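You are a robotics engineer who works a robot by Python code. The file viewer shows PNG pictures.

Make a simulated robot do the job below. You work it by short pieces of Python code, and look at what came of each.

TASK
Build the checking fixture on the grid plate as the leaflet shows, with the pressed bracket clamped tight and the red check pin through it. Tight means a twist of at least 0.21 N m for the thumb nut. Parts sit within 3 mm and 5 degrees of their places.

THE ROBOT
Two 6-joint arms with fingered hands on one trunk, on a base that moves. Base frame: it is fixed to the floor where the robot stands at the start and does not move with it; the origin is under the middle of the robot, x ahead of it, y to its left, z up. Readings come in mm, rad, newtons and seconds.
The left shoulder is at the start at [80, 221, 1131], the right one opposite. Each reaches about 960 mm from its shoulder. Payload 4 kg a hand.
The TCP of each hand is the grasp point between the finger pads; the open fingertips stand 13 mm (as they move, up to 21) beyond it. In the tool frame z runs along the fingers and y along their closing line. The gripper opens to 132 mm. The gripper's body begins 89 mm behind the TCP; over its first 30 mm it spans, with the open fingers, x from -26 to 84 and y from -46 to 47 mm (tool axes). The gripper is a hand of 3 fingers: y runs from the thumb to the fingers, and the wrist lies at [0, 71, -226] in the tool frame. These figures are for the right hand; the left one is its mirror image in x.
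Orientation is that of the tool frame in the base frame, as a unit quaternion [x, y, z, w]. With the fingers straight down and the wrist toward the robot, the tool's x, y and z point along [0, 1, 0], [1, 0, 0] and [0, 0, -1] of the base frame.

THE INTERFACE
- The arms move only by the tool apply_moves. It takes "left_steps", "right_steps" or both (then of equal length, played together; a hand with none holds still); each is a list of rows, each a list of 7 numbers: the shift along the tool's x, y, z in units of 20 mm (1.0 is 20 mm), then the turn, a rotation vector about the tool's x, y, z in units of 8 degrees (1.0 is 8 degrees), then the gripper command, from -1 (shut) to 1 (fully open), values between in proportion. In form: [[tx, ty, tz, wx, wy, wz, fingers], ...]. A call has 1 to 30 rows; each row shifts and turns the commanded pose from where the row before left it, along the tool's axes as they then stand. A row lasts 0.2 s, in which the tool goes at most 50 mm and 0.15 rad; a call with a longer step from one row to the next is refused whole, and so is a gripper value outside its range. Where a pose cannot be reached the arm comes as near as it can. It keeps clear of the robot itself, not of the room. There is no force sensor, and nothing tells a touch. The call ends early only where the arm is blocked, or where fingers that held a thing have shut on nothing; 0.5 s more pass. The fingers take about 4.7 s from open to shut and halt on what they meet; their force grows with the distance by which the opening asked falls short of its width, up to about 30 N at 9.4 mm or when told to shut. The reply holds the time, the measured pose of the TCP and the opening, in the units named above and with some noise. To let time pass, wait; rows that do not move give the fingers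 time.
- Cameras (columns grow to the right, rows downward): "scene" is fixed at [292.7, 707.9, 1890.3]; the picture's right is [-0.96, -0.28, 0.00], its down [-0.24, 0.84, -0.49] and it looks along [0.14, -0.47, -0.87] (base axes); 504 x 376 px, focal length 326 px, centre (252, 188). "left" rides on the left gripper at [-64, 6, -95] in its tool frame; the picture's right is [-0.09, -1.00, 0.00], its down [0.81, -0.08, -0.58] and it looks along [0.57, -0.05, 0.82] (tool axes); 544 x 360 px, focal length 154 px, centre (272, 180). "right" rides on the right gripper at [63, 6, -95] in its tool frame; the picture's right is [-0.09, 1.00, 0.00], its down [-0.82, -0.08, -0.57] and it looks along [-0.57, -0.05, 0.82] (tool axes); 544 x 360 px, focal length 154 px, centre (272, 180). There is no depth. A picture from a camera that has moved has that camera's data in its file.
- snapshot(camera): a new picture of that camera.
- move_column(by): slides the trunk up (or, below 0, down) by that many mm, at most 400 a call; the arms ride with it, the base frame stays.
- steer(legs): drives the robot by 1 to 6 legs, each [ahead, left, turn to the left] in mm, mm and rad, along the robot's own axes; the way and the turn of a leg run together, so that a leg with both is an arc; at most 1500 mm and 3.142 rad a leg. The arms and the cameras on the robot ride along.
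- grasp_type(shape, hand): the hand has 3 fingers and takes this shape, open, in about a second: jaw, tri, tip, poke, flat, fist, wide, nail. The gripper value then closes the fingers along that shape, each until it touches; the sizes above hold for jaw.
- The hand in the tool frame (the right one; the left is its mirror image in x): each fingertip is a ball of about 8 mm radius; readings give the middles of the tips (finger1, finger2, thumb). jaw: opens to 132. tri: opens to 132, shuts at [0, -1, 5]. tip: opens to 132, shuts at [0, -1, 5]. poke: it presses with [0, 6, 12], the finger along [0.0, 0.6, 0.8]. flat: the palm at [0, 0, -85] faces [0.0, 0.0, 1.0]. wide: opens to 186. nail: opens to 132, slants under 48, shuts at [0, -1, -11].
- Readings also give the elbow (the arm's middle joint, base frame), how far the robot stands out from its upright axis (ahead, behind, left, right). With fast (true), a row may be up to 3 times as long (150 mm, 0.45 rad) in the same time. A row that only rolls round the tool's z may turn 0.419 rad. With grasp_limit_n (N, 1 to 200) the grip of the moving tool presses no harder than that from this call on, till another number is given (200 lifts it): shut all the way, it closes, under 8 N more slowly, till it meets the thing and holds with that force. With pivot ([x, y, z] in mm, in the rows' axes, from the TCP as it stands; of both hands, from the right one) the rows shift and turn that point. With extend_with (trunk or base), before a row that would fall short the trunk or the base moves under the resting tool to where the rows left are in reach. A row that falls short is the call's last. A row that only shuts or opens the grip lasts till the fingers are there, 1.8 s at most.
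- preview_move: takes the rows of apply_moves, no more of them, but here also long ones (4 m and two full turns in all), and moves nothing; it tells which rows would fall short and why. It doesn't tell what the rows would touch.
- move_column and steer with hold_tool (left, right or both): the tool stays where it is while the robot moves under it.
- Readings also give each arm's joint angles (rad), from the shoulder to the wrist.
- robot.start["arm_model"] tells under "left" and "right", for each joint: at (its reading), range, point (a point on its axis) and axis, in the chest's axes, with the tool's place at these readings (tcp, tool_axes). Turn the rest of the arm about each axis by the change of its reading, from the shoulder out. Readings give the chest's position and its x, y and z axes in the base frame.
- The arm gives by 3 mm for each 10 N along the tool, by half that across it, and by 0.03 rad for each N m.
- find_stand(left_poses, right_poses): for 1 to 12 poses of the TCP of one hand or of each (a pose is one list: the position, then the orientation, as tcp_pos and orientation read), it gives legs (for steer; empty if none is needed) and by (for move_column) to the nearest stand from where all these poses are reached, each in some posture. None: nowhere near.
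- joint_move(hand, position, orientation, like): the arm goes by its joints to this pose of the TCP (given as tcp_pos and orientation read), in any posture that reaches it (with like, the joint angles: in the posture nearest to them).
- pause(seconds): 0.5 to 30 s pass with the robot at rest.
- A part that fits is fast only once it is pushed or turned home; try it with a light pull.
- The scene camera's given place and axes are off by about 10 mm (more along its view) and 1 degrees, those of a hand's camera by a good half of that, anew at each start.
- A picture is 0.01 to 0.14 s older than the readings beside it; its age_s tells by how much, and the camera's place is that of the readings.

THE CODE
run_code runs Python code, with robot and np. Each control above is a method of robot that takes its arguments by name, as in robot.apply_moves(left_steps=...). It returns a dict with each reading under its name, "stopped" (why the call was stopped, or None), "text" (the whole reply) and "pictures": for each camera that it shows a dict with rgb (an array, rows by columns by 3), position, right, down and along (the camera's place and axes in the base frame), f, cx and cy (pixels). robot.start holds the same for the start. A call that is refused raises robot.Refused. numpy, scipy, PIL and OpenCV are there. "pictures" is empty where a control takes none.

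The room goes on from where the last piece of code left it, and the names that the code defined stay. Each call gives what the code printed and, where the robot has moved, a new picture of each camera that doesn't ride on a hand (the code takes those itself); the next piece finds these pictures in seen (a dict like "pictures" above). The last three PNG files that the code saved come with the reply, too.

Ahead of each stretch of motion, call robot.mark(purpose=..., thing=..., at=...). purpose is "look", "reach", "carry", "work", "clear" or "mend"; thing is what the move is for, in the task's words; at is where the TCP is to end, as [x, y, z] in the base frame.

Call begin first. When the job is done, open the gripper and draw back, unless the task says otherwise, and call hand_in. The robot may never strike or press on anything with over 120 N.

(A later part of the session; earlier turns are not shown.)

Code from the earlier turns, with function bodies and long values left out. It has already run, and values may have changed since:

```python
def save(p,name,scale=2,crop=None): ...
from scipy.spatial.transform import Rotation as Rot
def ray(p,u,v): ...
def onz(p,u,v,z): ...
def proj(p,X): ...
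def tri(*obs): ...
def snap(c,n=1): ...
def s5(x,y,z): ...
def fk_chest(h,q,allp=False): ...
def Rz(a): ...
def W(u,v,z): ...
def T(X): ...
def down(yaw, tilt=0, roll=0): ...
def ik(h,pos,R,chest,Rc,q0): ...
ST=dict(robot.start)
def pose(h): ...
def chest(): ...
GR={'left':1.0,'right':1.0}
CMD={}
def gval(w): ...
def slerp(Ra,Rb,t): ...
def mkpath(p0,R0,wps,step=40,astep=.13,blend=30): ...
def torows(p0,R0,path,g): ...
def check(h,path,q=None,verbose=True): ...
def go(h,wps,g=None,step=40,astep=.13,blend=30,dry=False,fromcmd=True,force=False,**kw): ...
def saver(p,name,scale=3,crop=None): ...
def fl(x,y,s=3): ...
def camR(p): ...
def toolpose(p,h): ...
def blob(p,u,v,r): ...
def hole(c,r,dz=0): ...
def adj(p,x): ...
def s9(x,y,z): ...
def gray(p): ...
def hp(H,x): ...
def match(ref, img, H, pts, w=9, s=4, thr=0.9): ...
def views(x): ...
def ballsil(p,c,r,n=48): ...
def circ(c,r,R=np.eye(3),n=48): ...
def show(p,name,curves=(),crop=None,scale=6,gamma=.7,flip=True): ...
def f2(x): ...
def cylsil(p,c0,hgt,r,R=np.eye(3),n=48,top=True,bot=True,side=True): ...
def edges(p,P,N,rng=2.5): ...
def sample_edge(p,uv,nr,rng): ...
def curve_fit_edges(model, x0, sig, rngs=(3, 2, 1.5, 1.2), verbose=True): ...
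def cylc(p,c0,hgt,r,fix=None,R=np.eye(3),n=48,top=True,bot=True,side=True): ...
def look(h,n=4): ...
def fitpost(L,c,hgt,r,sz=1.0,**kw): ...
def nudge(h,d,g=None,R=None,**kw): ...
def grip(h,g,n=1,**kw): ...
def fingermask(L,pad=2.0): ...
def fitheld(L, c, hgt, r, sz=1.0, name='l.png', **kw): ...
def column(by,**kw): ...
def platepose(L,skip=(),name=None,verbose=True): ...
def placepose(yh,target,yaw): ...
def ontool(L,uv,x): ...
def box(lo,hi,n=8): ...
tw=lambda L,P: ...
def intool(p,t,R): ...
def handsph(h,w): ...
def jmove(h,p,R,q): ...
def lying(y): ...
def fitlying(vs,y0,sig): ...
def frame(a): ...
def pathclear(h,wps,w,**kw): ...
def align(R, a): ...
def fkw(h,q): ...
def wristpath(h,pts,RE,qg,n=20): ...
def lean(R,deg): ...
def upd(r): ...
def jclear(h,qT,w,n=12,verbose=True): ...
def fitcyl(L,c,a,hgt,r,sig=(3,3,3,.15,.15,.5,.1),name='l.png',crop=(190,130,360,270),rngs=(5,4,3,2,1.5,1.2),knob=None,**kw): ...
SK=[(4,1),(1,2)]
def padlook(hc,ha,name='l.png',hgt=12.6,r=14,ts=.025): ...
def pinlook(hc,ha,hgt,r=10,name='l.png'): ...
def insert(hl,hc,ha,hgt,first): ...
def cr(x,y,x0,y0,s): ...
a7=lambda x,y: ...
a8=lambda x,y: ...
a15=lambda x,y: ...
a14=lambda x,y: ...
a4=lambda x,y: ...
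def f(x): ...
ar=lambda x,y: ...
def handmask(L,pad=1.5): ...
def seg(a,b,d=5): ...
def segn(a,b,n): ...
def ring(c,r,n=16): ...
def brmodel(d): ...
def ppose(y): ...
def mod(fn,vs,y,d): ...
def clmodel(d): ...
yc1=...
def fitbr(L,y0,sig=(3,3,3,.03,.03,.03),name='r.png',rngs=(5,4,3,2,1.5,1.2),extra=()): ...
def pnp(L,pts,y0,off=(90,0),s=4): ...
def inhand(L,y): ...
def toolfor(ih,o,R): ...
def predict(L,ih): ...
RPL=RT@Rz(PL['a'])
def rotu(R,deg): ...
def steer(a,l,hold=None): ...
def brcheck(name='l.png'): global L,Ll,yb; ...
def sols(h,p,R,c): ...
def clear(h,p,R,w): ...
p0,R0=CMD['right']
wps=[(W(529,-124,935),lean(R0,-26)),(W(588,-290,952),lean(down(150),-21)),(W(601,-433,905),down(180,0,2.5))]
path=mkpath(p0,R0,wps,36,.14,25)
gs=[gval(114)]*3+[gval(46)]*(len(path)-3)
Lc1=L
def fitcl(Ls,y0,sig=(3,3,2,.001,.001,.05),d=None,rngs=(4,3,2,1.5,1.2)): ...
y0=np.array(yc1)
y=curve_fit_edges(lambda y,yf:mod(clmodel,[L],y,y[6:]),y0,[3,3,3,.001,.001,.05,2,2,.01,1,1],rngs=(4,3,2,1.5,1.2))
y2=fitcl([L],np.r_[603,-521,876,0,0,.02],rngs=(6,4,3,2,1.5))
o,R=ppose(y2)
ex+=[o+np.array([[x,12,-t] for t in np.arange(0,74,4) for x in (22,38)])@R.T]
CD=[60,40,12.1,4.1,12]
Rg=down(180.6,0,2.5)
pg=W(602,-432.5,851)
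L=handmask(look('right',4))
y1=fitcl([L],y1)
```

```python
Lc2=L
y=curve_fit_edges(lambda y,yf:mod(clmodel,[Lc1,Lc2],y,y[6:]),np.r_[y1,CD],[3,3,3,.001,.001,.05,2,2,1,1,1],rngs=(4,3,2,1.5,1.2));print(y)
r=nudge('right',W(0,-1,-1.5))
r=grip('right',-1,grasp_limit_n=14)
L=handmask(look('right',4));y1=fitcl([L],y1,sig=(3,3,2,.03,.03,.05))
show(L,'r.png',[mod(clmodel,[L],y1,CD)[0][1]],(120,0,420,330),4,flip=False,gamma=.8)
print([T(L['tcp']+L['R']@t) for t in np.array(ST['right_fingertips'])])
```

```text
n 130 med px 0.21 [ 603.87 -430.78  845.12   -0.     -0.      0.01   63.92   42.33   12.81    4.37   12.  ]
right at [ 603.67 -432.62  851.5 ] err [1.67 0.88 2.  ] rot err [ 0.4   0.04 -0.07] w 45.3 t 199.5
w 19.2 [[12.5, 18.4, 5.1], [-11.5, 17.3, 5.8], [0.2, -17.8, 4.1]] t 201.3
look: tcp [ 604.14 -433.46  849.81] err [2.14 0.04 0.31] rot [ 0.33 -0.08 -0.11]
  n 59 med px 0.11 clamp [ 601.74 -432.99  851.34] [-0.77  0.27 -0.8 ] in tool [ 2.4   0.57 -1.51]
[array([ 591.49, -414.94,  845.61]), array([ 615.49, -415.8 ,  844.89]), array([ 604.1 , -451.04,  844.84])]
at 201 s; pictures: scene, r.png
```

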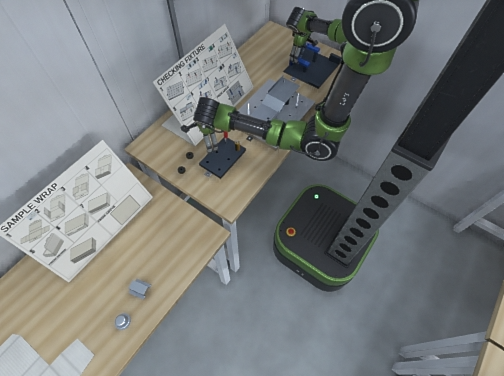

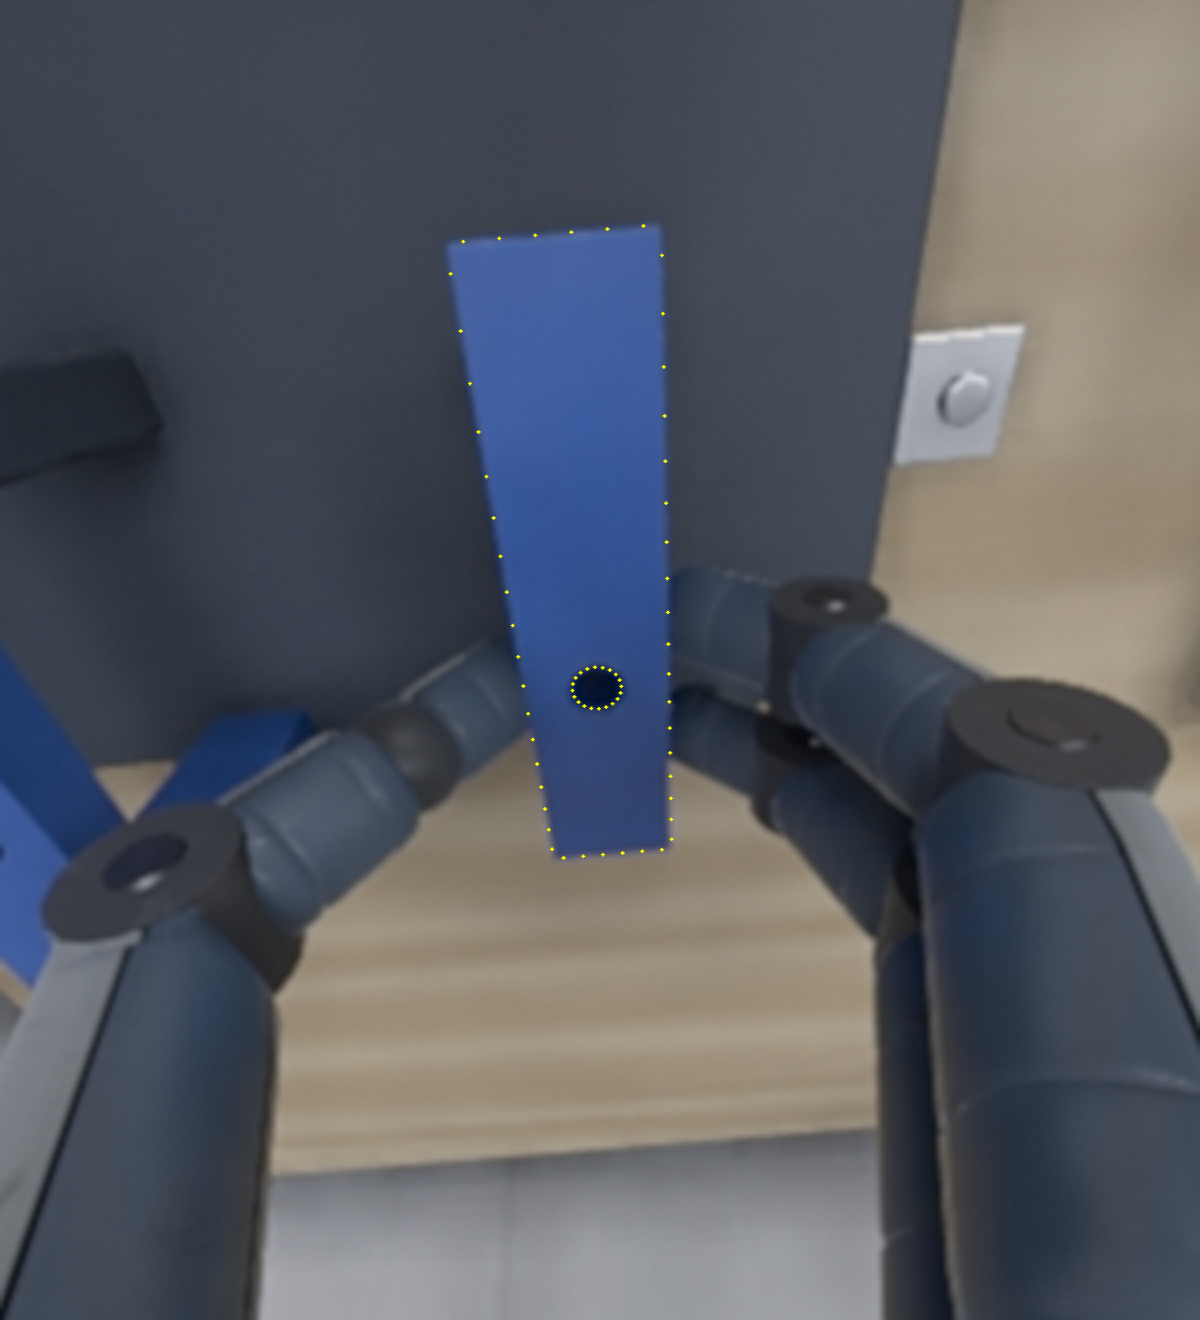

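```python
ihc=inhand(L,y1)
robot.mark(purpose='carry',thing='short blue clamp',at=list(hole(1,3,45.5)))
r=nudge('right',W(0,3,45),step=15)
L=handmask(look('right',4));y1=fitcl([L],predict(L,ihc),sig=(3,3,2,.03,.03,.05))
show(L,'r.png',[mod(clmodel,[L],y1,CD)[0][1]],(120,0,544,330),3,flip=False,gamma=.8)
print(ST['right_fingertips'])
```

```text
right at [ 602.  -429.5  896.8] err [0.  1.  2.3] rot err [ 0.42 -0.08 -0.07] w 19.2 t 202.8
look: tcp [ 601.85 -428.75  896.27] err [-0.15  1.75  1.77] rot [ 0.33 -0.13 -0.16]
  n 56 med px 0.13 clamp [ 599.42 -428.24  897.65] [-1.37  0.27 -0.79] in tool [ 2.42  0.6  -1.35]
[[12.5, 18.4, 5.1], [-11.5, 17.3, 5.8], [0.2, -17.8, 4.1]]
at 203 s; pictures: scene, r.png
```

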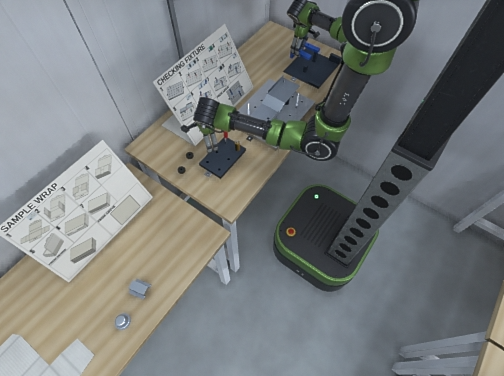

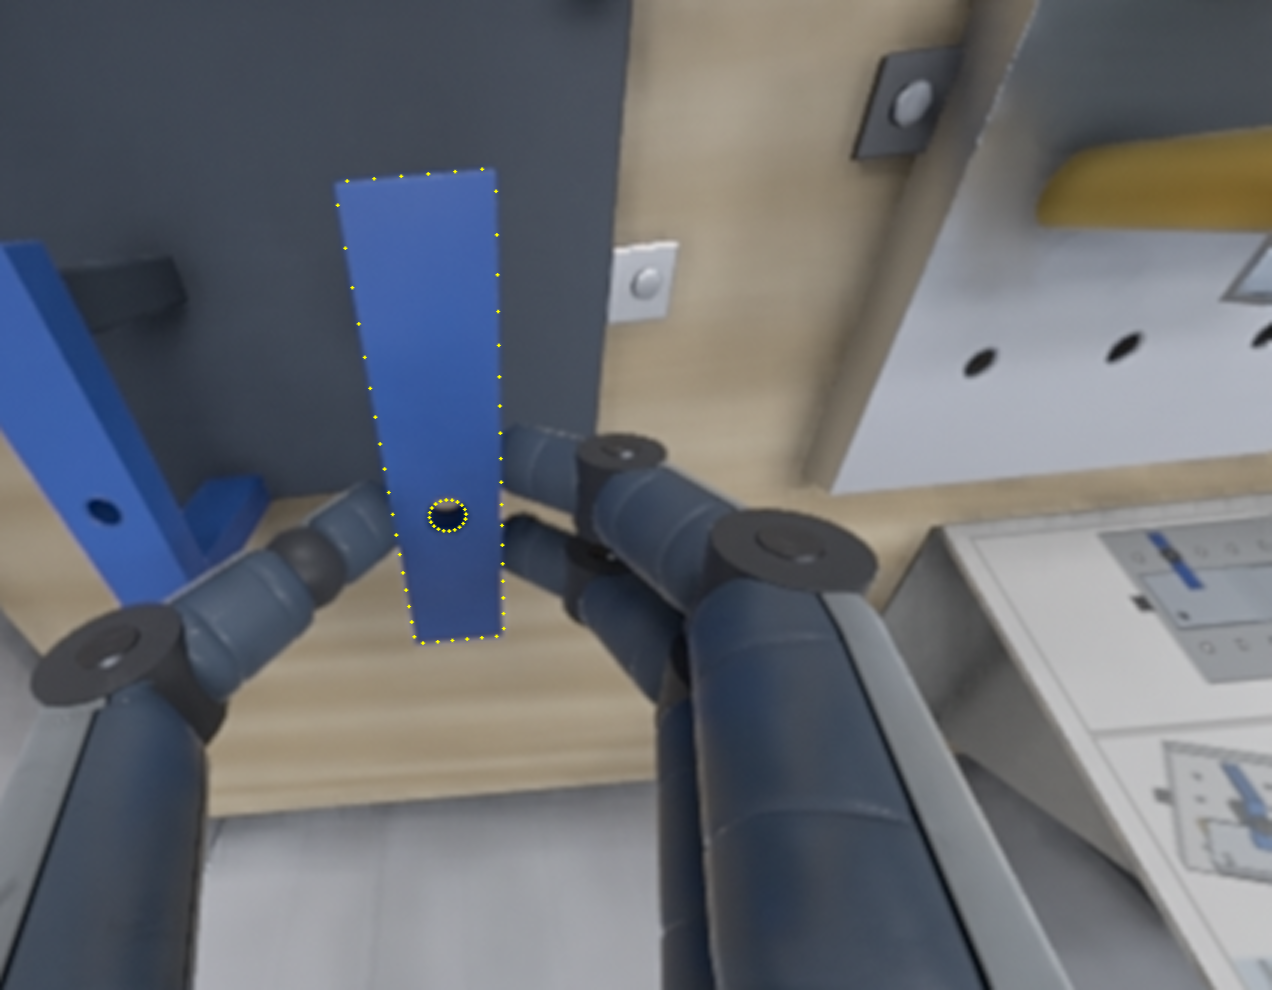

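```python
ihc=inhand(L,y1)
pT,RTg=toolfor(ihc,hole(1,3,0),RPL)
print(T(pT),np.degrees(T(Rot.from_matrix(RTg@CMD['right'][1].T).as_rotvec())))
wps=[(W(606,-350,926),CMD['right'][1]),(W(607,-130,924),RTg),(W(607,-95,917),RTg)]
print(pathclear('right',wps,20))
r=go('right',wps,step=25,blend=30)
L=handmask(platepose(look('right',4),skip=SK));y1=fitcl([L],predict(L,ihc),sig=(3,3,2,.03,.03,.05))
show(L,'r.png',[mod(clmodel,[L],y1,CD)[0][1],np.array([hole(1,3,z) for z in(0,65.4)])],(120,0,544,330),3,flip=False,gamma=.8)
```

```text
[605.46 -36.44 818.2 ] [ 1.7  -0.39  1.2 ]
{}
right at [606.33 -98.14 920.7 ] err [-0.67 -3.14  3.7 ] rot err [-0.11  0.26  0.01] w 19.3 t 206.2
look: tcp [608.49 -96.42 919.93] err [ 1.49 -1.42  2.93] rot [-0.1   0.13 -0.03]
holes [(0, 3), (3, 3), (4, 3), (5, 3)] res 0.03 vis-read [-1.73  0.38  0.22] [ 0.06  0.03 -0.01] tcp [606.76 -96.03 920.14]
  n 57 med px 0.19 clamp [604.48 -95.73 921.35] [-0.38 -0.84  0.73] in tool [ 2.26  0.46 -1.18]
at 206 s; pictures: scene, r.png
```

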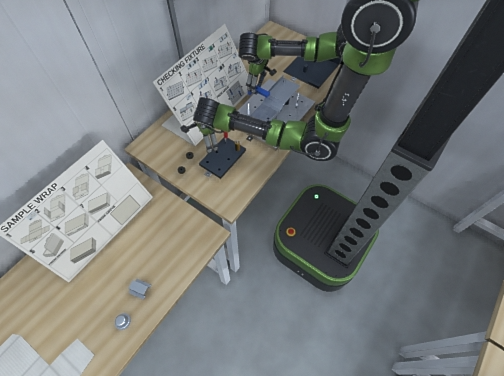

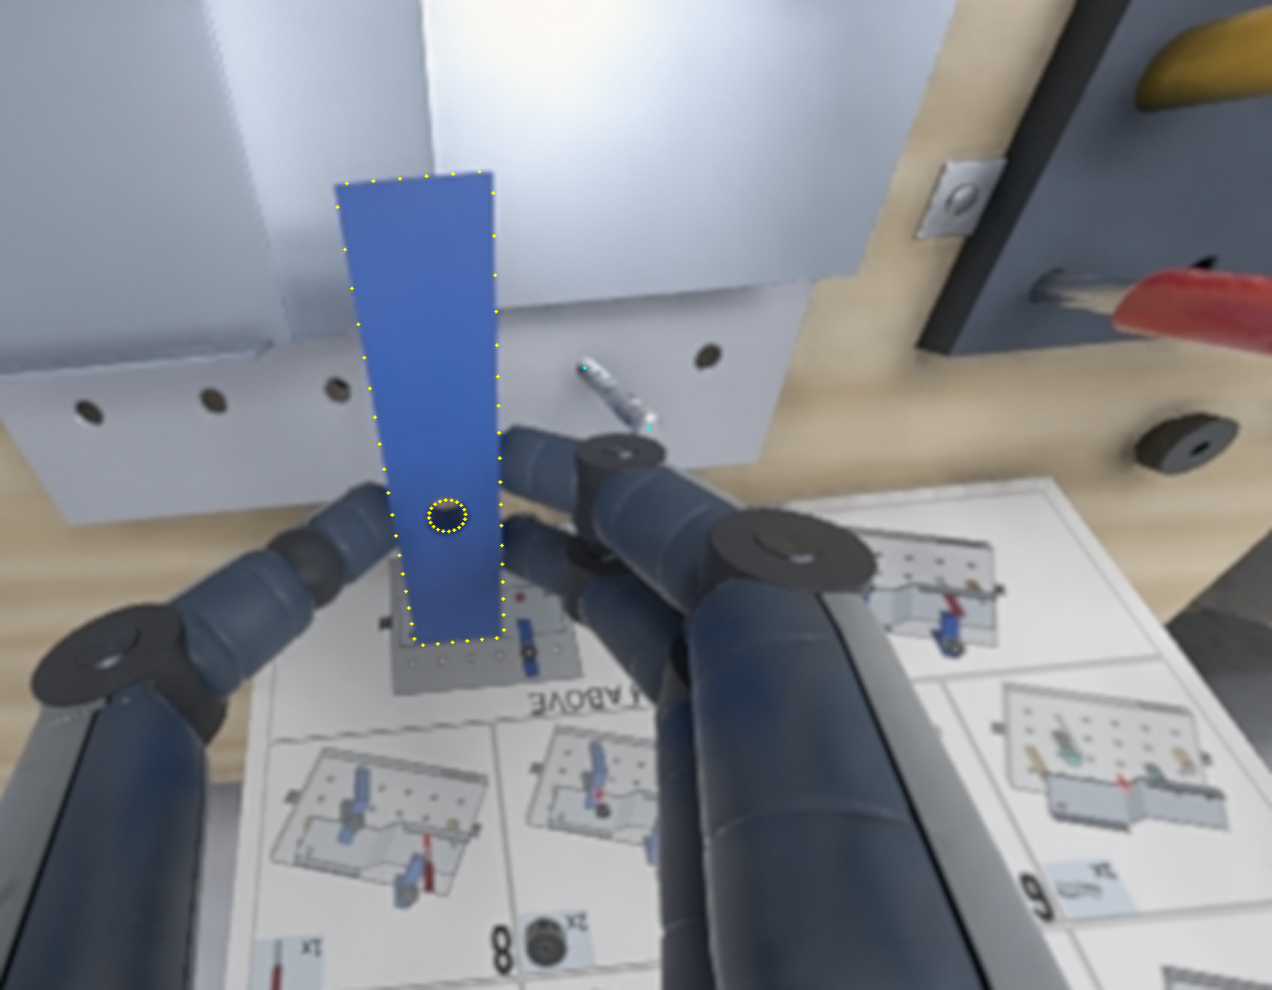

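```python
L=handmask(platepose(look('right',10),skip=SK))
show(L,'r.png',[np.vstack([circ(hole(1,3,z),4,n=12)[0] for z in(0,65.4)])],(295,100,365,160),16,flip=False,gamma=1.3)
Ll=handmask(platepose(look('left',10),skip=SK))
show(Ll,'l.png',[np.vstack([circ(hole(1,3,z),4,n=4)[0] for z in(0,65.4)]),mod(clmodel,[L],y1,CD)[0][1][::3]],(140,10,270,130),8)
```

```text
look: tcp [608.49 -96.42 919.93] err [ 1.49 -1.42  2.93] rot [-0.1   0.13 -0.03]
holes [(0, 3), (3, 3), (4, 3), (5, 3)] res 0.03 vis-read [-1.73  0.38  0.21] [ 0.06  0.03 -0.01] tcp [606.76 -96.04 920.14]
look: tcp [575.61 248.63 934.76] err [ 0.18 -0.07  2.13] rot [-0.11 -0.14 -0.03]
holes [(0, 0), (0, 3)] res 0.07 vis-read [-0.96  0.76 -1.2 ] [ 0.04 -0.11 -0.08] tcp [574.65 249.39 933.56]
at 206 s; pictures: r.png, l.png
```

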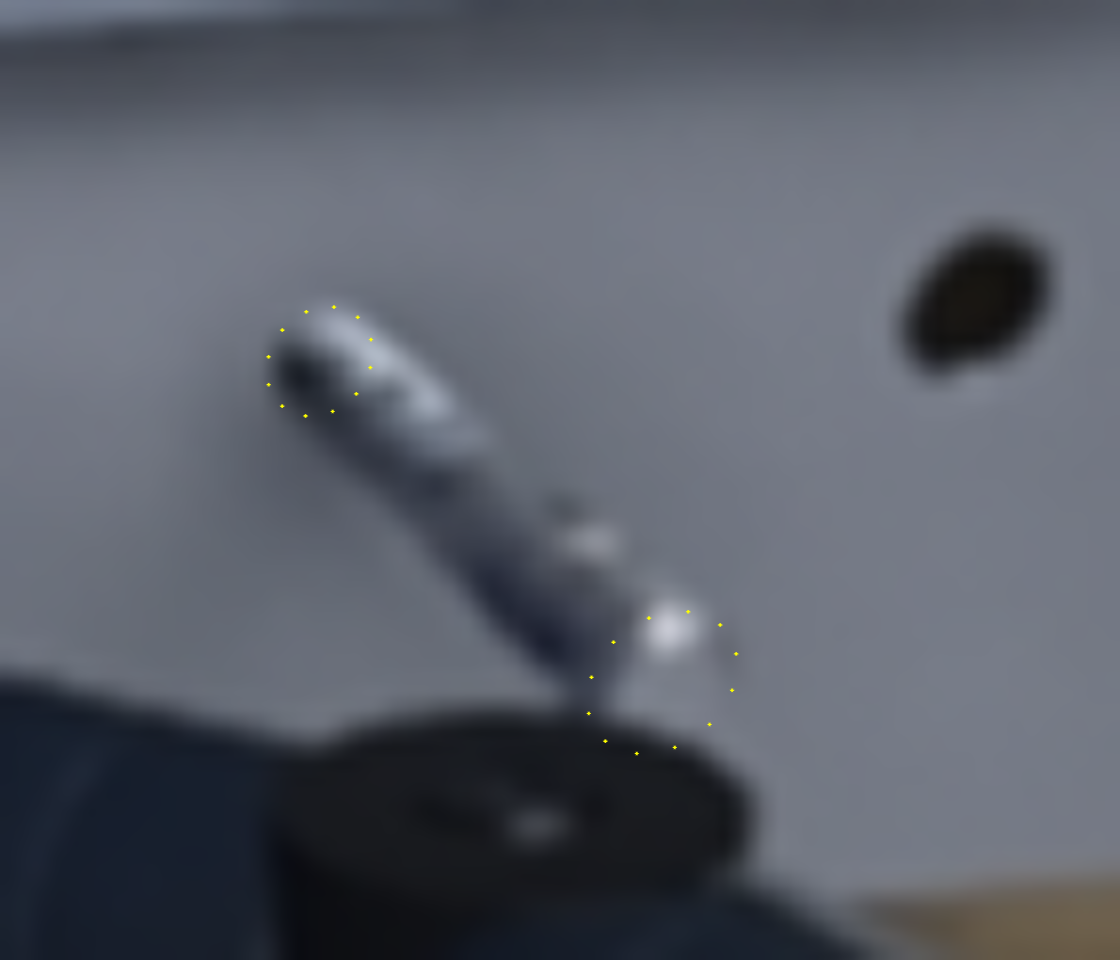

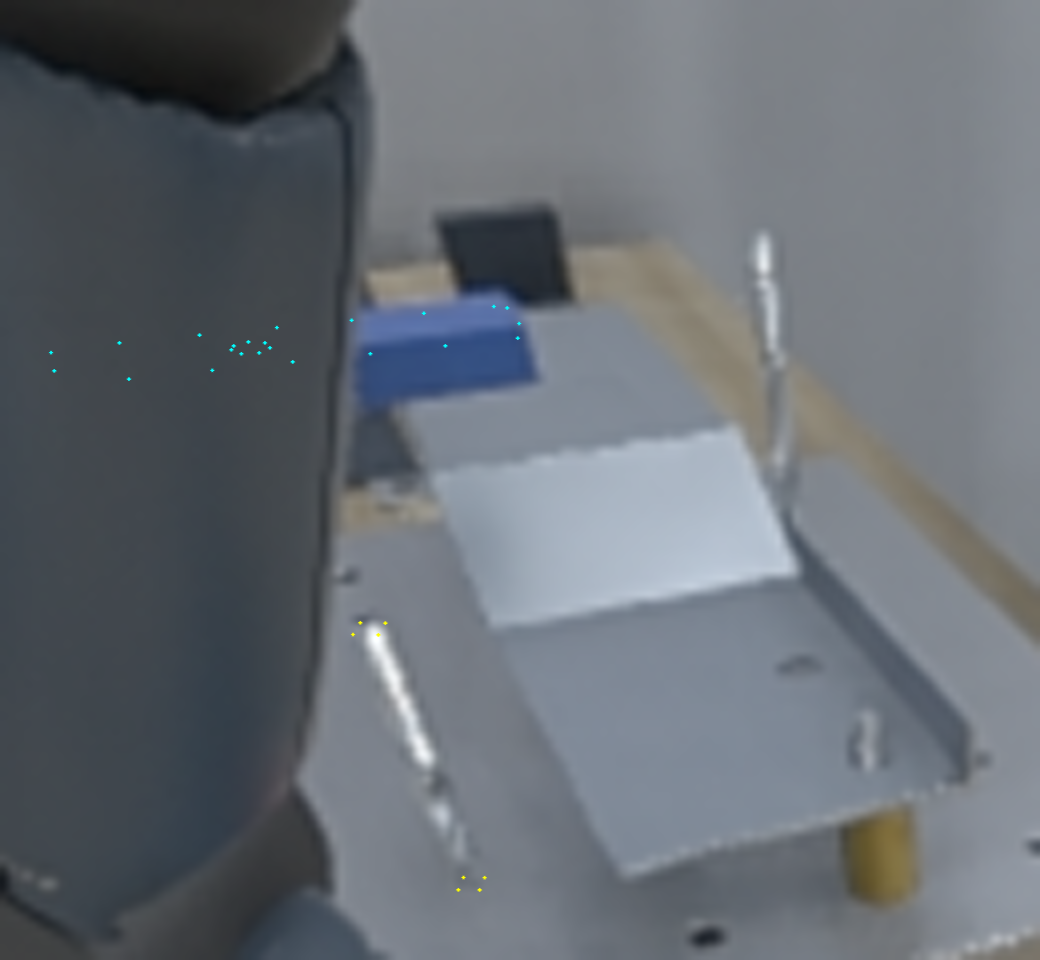

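```python
def cllook(c,r_,Rt,name='r.png',skip=()):
    global L,y1
    L=handmask(platepose(look('right',4),skip=list(SK)+list(skip)));y1=fitcl([L],predict(L,ihc),sig=(2,2,1,.01,.01,.03),rngs=(3,2,1.5,1.2))
    o,R=ppose(y1);e=T(o-R[:,2]*12-hole(c,r_,0));print('hole bottom - stud foot',e,'rot',np.degrees(T(Rot.from_matrix(R@Rt.T).as_rotvec())))
    if name: show(L,name,[mod(clmodel,[L],y1,CD)[0][1][:48]],(150,30,400,250),5,flip=False,gamma=.8)
    return e
r=go('right',[(pT+W(0,-15,88),RTg),(pT+W(0,0,81),RTg)],step=20,blend=10)
e=cllook(1,3,RPL)
Ll=handmask(platepose(look('left',4),skip=SK))
show(Ll,'l.png',[np.vstack([circ(hole(1,3,z),4,n=4)[0] for z in(0,65.4)]),mod(clmodel,[L],y1,CD)[0][1][::3]],(140,10,270,130),8)
```

```text
right at [602.74 -35.06 899.2 ] err [-2.72  1.38 -0.  ] rot err [-0.2   0.12  0.12] w 18.9 t 208.1
look: tcp [603.24 -34.27 899.42] err [-2.23  2.17  0.22] rot [-0.02  0.14 -0.06]
holes [(0, 3), (2, 3), (3, 3), (4, 3), (5, 3)] res 0.07 vis-read [-0.3   0.04 -0.41] [ 0.02  0.11 -0.04] tcp [602.94 -34.23 899.01]
  n 53 med px 0.19 clamp [600.74 -34.25 899.85] [ 0.09 -0.17  0.73] in tool [ 2.2   0.11 -0.84]
hole bottom - stud foot [-2.25  1.79 68.27] rot [ 0.09 -0.17  0.15]
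look: tcp [575.63 249.03 934.5 ] err [0.19 0.33 1.87] rot [-0.14 -0.12 -0.03]
holes [(0, 0), (0, 3)] res 0.11 vis-read [-1.06 -0.14 -1.82] [ 0.03 -0.1  -0.12] tcp [574.58 248.89 932.68]
at 208 s; pictures: scene, r.png, l.png
```

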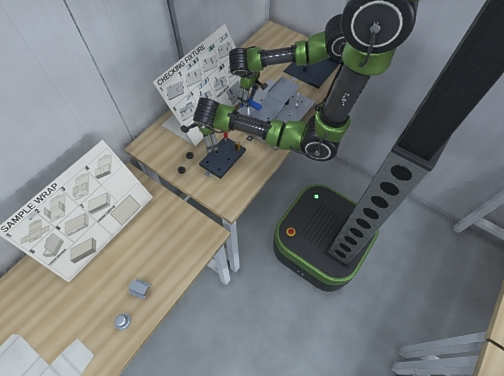

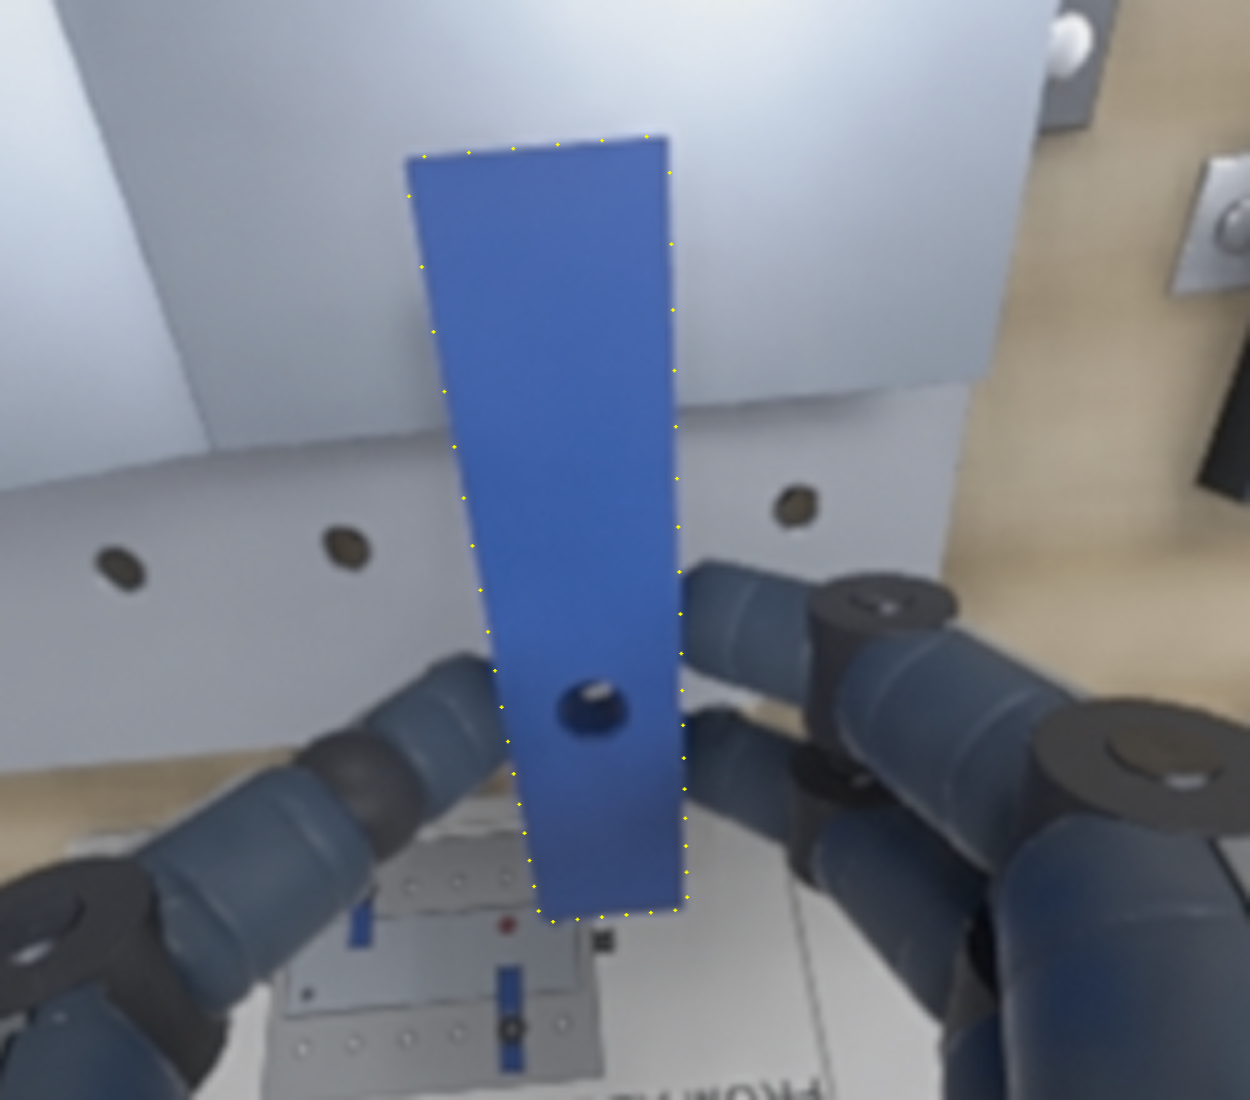

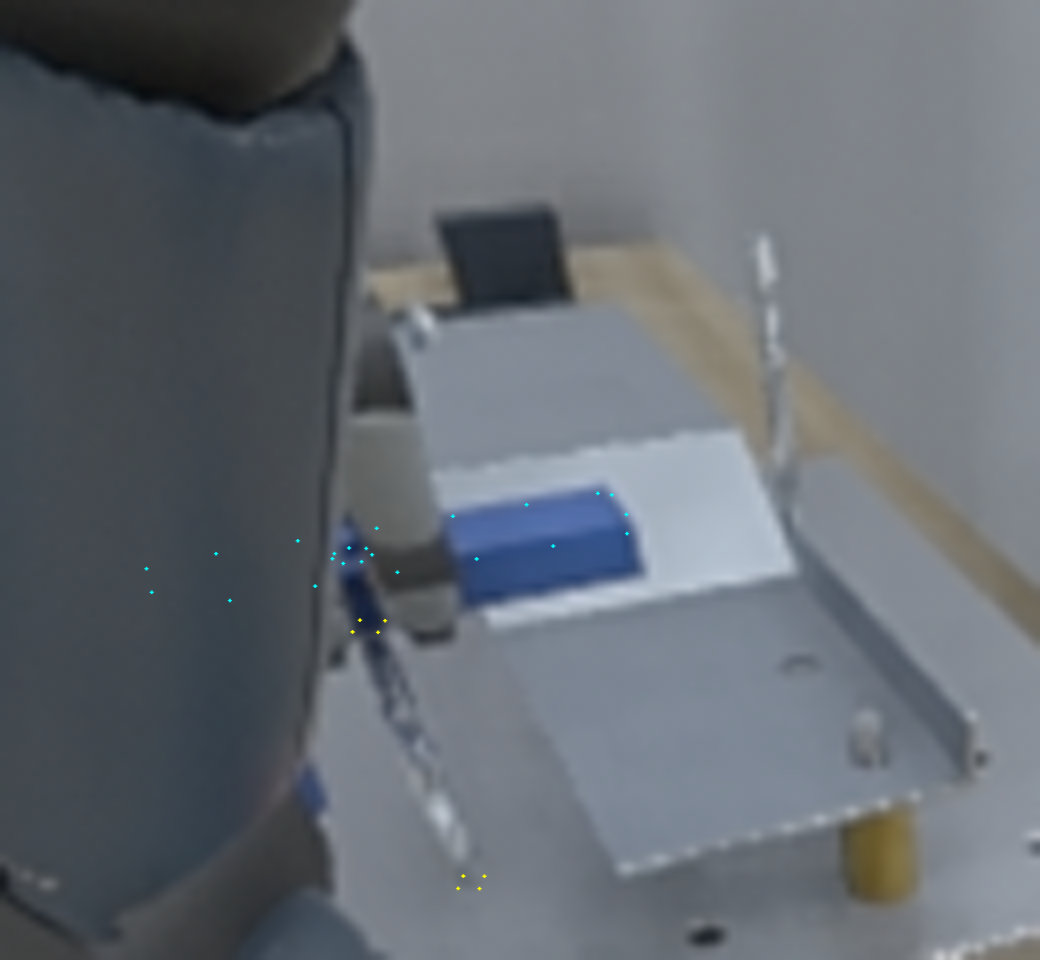

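```python
r=nudge('right',W(.7,-.3,-.5));e=cllook(1,3,RPL,None)
```

```text
right at [604.55 -36.53 898.8 ] err [-1.61  0.21  0.1 ] rot err [-0.11  0.26  0.01] w 18.7 t 208.6
look: tcp [604.29 -36.61 898.54] err [-1.87  0.13 -0.16] rot [-0.1   0.21  0.06]
holes [(0, 3), (2, 3), (3, 3), (4, 3), (5, 3)] res 0.09 vis-read [-0.26  0.68  0.23] [0.02 0.12 0.08] tcp [604.03 -35.93 898.77]
  n 57 med px 0.18 clamp [601.92 -36.96 899.32] [0.41 0.4  0.71] in tool [ 2.13 -0.91 -0.63]
hole bottom - stud foot [-1.18 -0.85 67.74] rot [0.41 0.4  0.13]
at 209 s; pictures: scene
```

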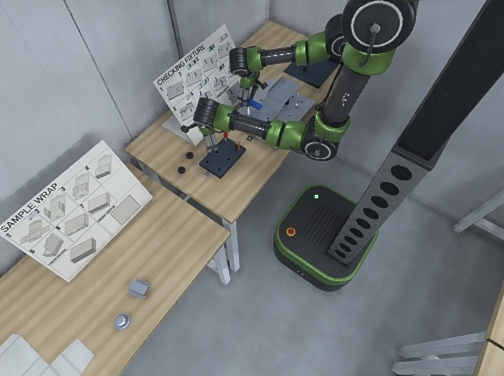

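```python
print(ST['right_fingertips']);ihc=inhand(L,y1);e=cllook(1,3,RPL);print(L['tips'] if 'tips' in L else '',ST['right_fingertips'],ST['time'])
Ll=handmask(platepose(look('left',8),skip=SK))
show(Ll,'l.png',[],(170,60,230,130),14)
```

```text
[[11.9, 16.6, 4.4], [-11.5, 16.6, 7.0], [0.0, -19.0, 3.9]]
look: tcp [604.29 -36.61 898.54] err [-1.87  0.13 -0.16] rot [-0.1   0.21  0.06]
holes [(0, 3), (2, 3), (3, 3), (4, 3), (5, 3)] res 0.1 vis-read [-0.26  0.68  0.23] [0.02 0.12 0.08] tcp [604.03 -35.93 898.78]
  n 56 med px 0.18 clamp [601.92 -37.   899.27] [0.83 0.44 0.68] in tool [ 2.14 -0.96 -0.57]
hole bottom - stud foot [-1.19 -0.8  67.69] rot [0.83 0.45 0.1 ]
[[ 11.9  16.6   4.4]
 [-11.5  16.6   7. ]
 [  0.  -19.    3.9]] [[11.9, 16.6, 4.4], [-11.5, 16.6, 7.0], [0.0, -19.0, 3.9]] 208.6
look: tcp [575.69 248.95 934.59] err [0.25 0.25 1.95] rot [-0.13 -0.14 -0.03]
few holes {(0, 3): array([339.72, 226.4 ])}
at 209 s; pictures: r.png, l.png
```

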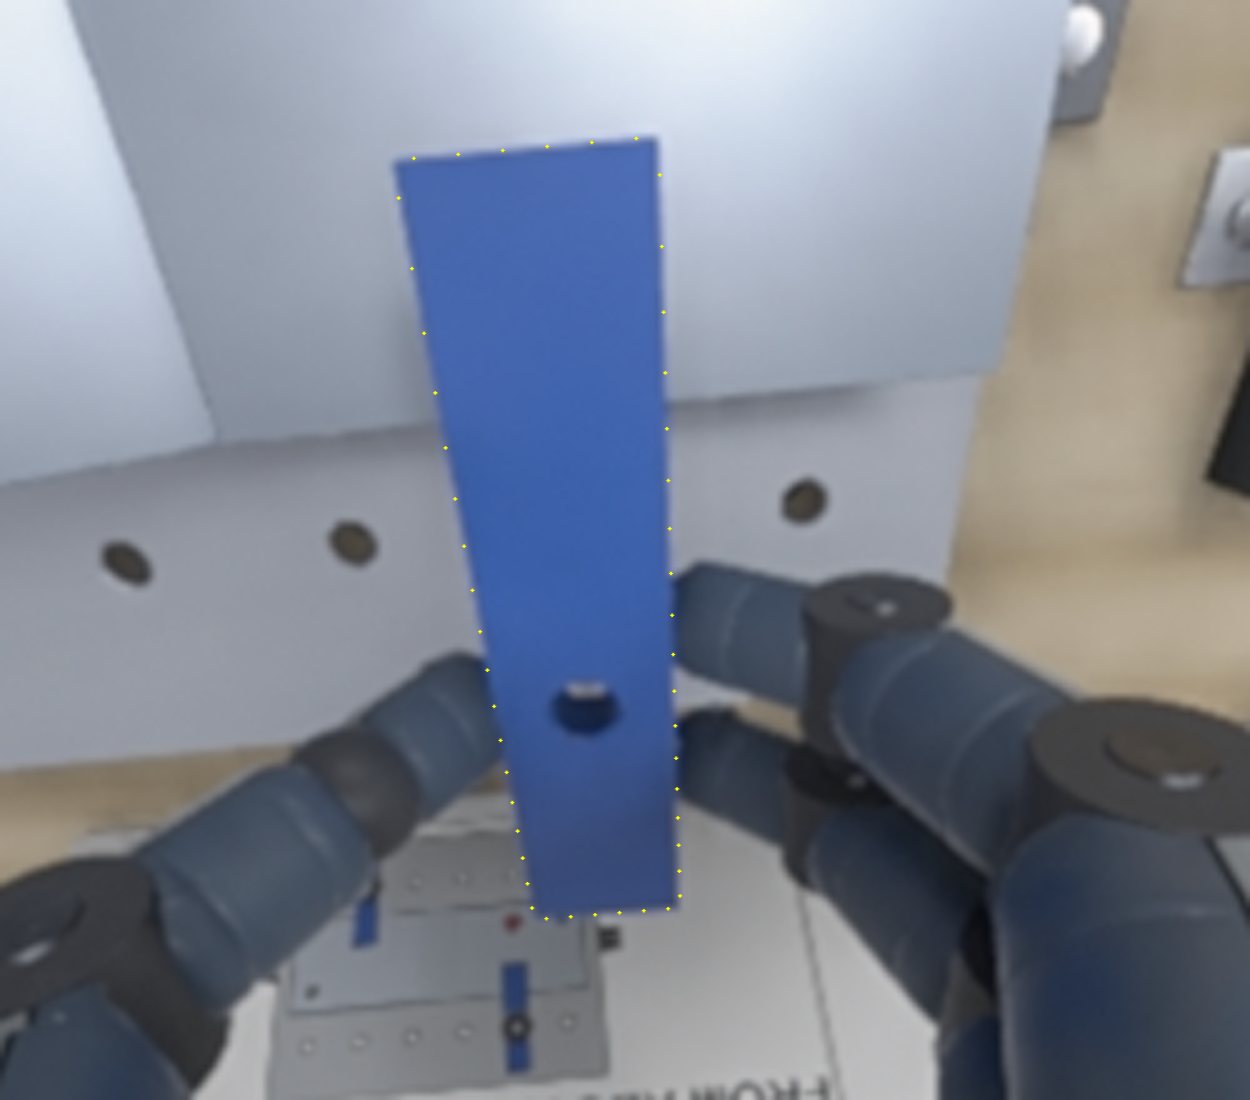

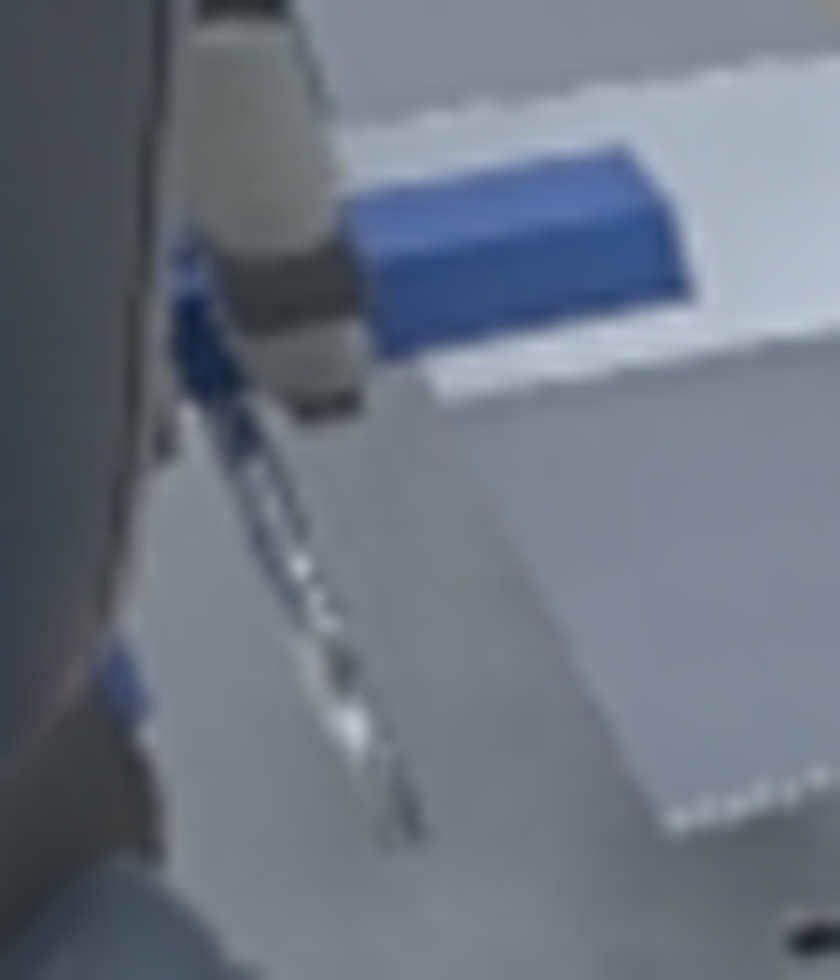

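```python
p,R=CMD['right']
r=go('right',[(p+W(1.0,.8,-1),R),(p+W(1.0,.8,-7),R)],step=1.9,blend=0);print(ST['right_fingertips']);e=cllook(1,3,RPL)
```

```text
right at [605.14 -36.11 893.  ] err [-2.02 -0.16  1.3 ] rot err [-0.14  0.37  0.01] w 18.7 t 210.0
[[11.9, 16.6, 4.4], [-11.5, 16.6, 7.0], [0.0, -19.0, 3.9]]
look: tcp [604.97 -35.34 892.72] err [-2.19  0.6   1.01] rot [-0.13  0.23  0.15]
holes [(0, 3), (2, 3), (3, 3), (4, 3), (5, 3)] res 0.09 vis-read [1.21 0.47 0.14] [-0.04  0.05  0.16] tcp [606.19 -34.87 892.86]
  n 58 med px 0.18 clamp [604.01 -36.   893.54] [0.8  1.1  0.77] in tool [ 2.21 -1.01 -0.76]
hole bottom - stud foot [ 0.76  0.18 61.96] rot [0.79 1.11 0.19]
at 210 s; pictures: scene, r.png
```

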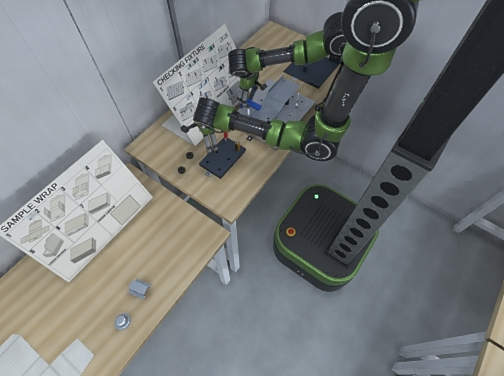

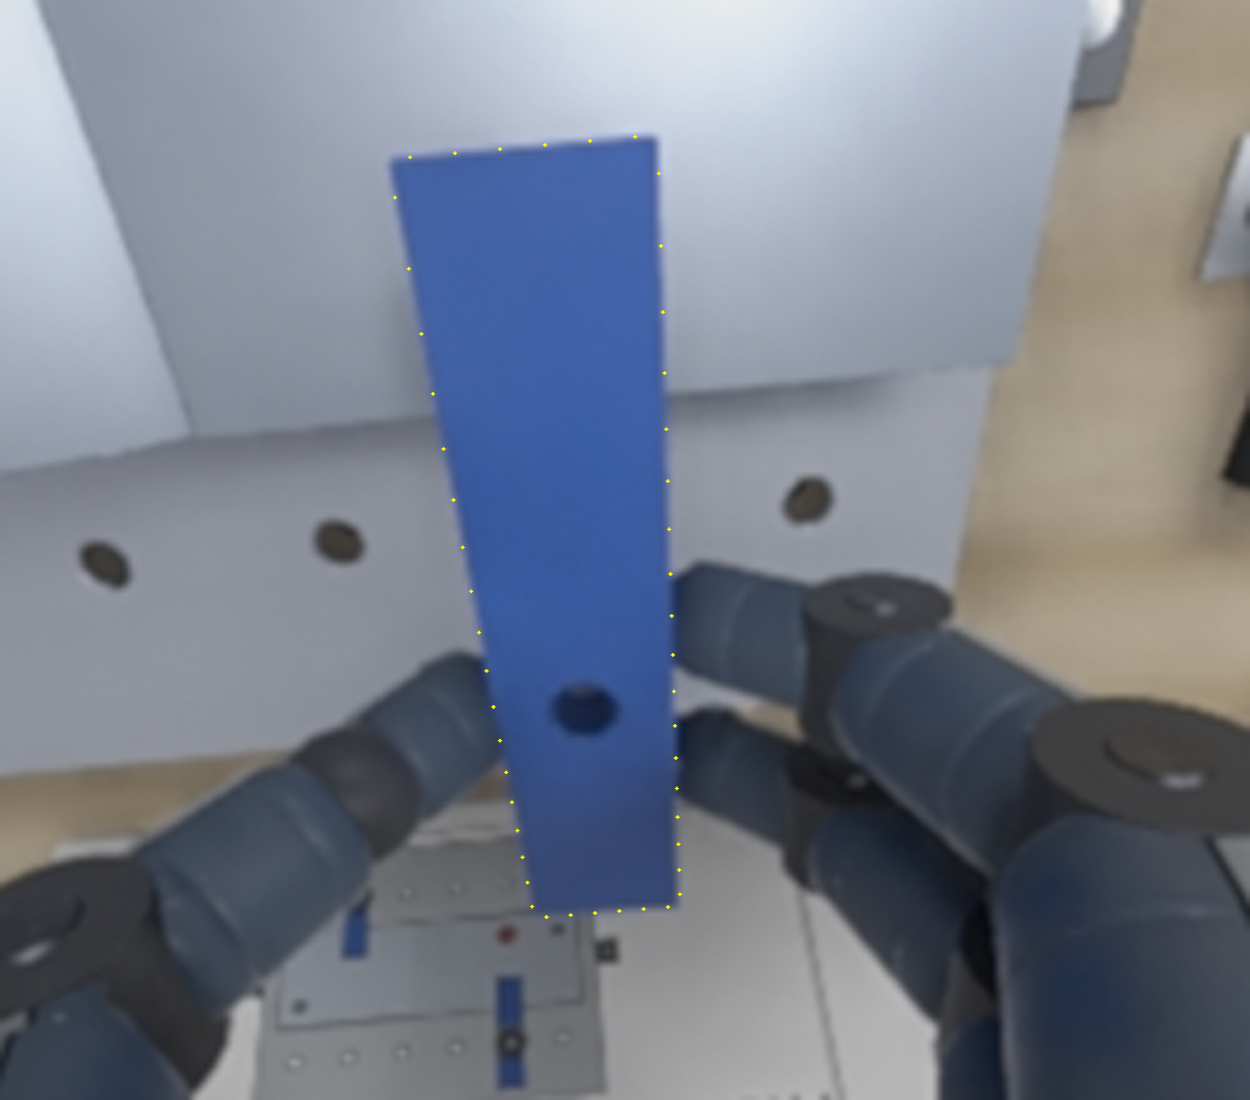

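```python
ihc=inhand(L,y1)
p,R=CMD['right'];R2=Rot.from_rotvec(np.radians(W(-.5,-.7,-.1))).as_matrix()@R
r=go('right',[(p+W(-.5,0,-12),R2)],step=3);print(ST['right_fingertips']);e=cllook(1,3,RPL)
```

```text
right at [605.85 -35.42 881.1 ] err [-0.81  0.52  1.4 ] rot err [-0.   -0.05  0.07] w 18.7 t 211.3
[[11.9, 16.6, 4.4], [-11.5, 16.6, 7.0], [0.0, -19.0, 3.9]]
look: tcp [605.88 -35.39 880.97] err [-0.79  0.55  1.26] rot [ 0.02 -0.28  0.12]
holes [(0, 3), (2, 3), (3, 3), (4, 3)] res 0.09 vis-read [-0.41  0.54 -0.26] [0.02 0.07 0.1 ] tcp [605.47 -34.85 880.7 ]
  n 49 med px 0.11 clamp [603.36 -35.96 881.18] [ 0.81 -0.39  0.7 ] in tool [ 2.14 -1.01 -0.59]
hole bottom - stud foot [ 0.42  0.23 49.6 ] rot [ 0.81 -0.38  0.12]
at 211 s; pictures: scene, r.png
```

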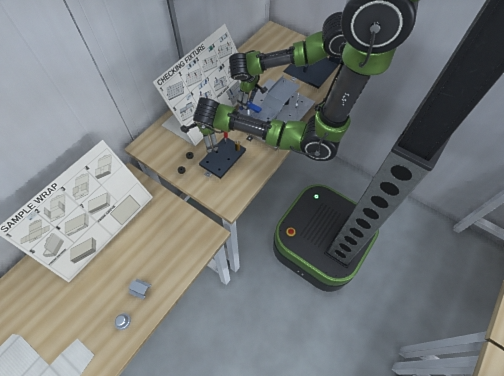

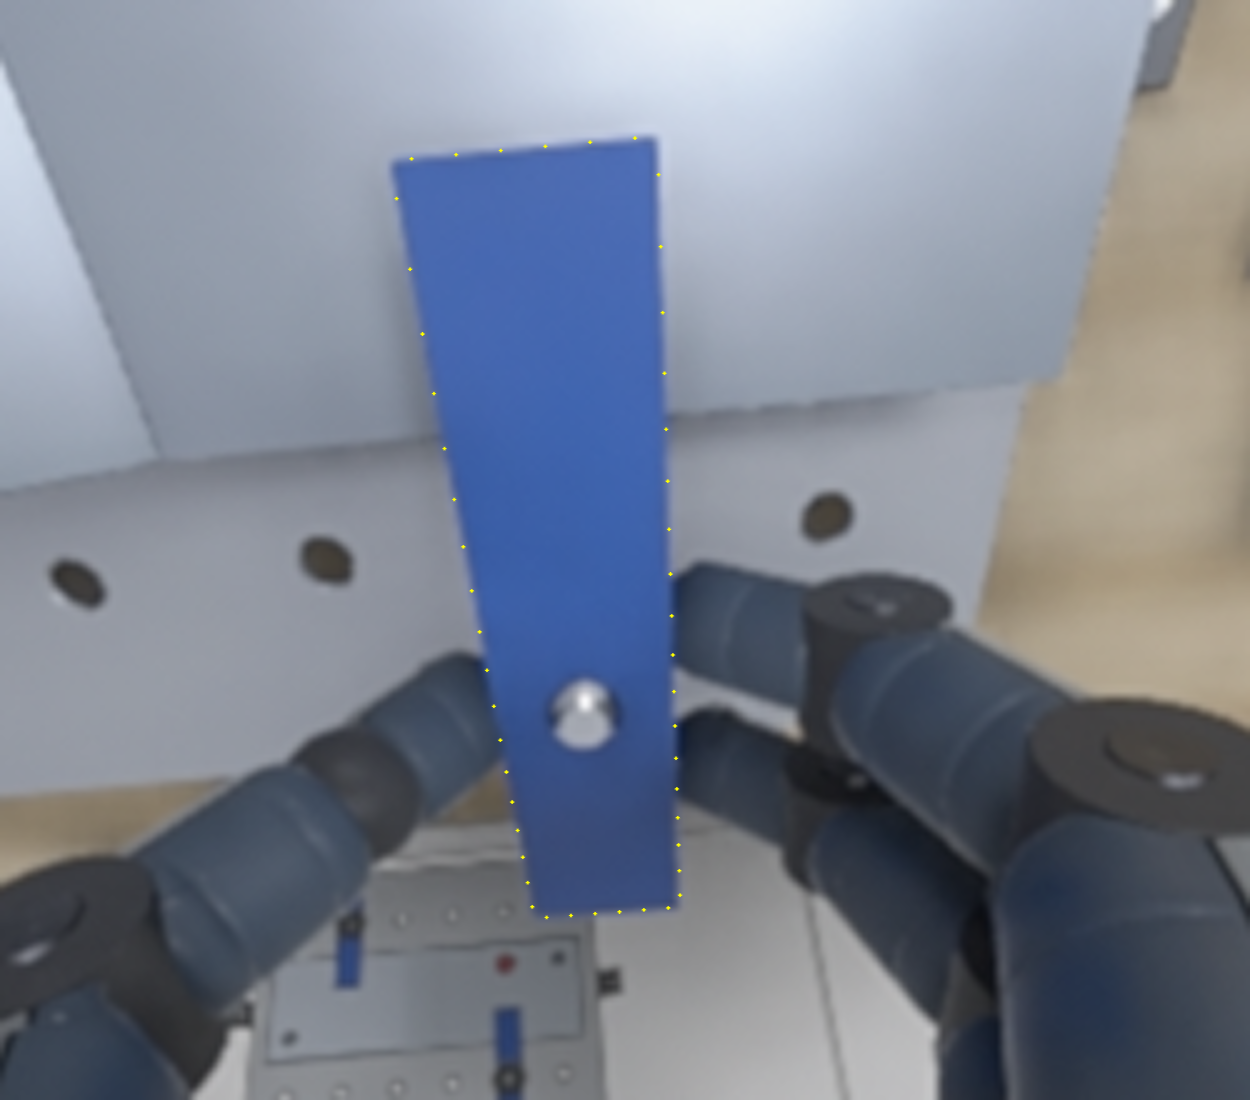

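```python
r=nudge('right',W(-.3,-.2,-14.5),step=3.7);e=cllook(1,3,RPL,None)
if e[2]<36.5:
    robot.mark(purpose='clear',thing='short blue clamp',at=list(CMD['right'][0]))
    r=grip('right',gval(42));e=cllook(1,3,RPL)
    Ll=look('left',4);show(Ll,'l.png',[],(170,40,300,150),8)
```

```text
right at [604.72 -35.52 866.2 ] err [-1.65  0.62  1.  ] rot err [ 0.02 -0.16  0.18] w 18.3 t 212.3
look: tcp [606.37 -35.27 867.84] err [0.01 0.87 2.63] rot [-0.08 -0.25  0.1 ]
holes [(2, 3), (3, 3), (4, 3)] res 0.03 vis-read [-1.23 -0.15 -1.88] [0.04 0.04 0.04] tcp [605.15 -35.43 865.96]
  n 50 med px 0.19 clamp [603.03 -36.49 866.69] [ 0.74 -0.39  0.77] in tool [ 2.13 -0.95 -0.85]
hole bottom - stud foot [ 0.09 -0.31 35.11] rot [ 0.75 -0.39  0.19]
w 41.5 [[12.0, 29.5, 5.3], [-12.3, 28.6, 5.8], [-0.5, -31.9, 4.4]] t 213.7
look: tcp [606.24 -35.43 867.86] err [-0.12  0.71  2.65] rot [-0.07 -0.27  0.09]
holes [(2, 3), (3, 3), (4, 3)] res 0.04 vis-read [-1.11 -0.15 -1.87] [0.04 0.03 0.06] tcp [605.13 -35.58 865.99]
  n 63 med px 0.18 clamp [603.04 -36.1  866.44] [ 0.31 -0.17  1.18] in tool [ 2.09 -0.42 -0.53]
hole bottom - stud foot [ 0.06 -0.02 34.86] rot [ 0.31 -0.17  0.6 ]
look: tcp [575.66 249.03 934.59] err [0.22 0.33 1.96] rot [-0.13 -0.14 -0.03]
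at 214 s; pictures: scene, r.png, l.png
```

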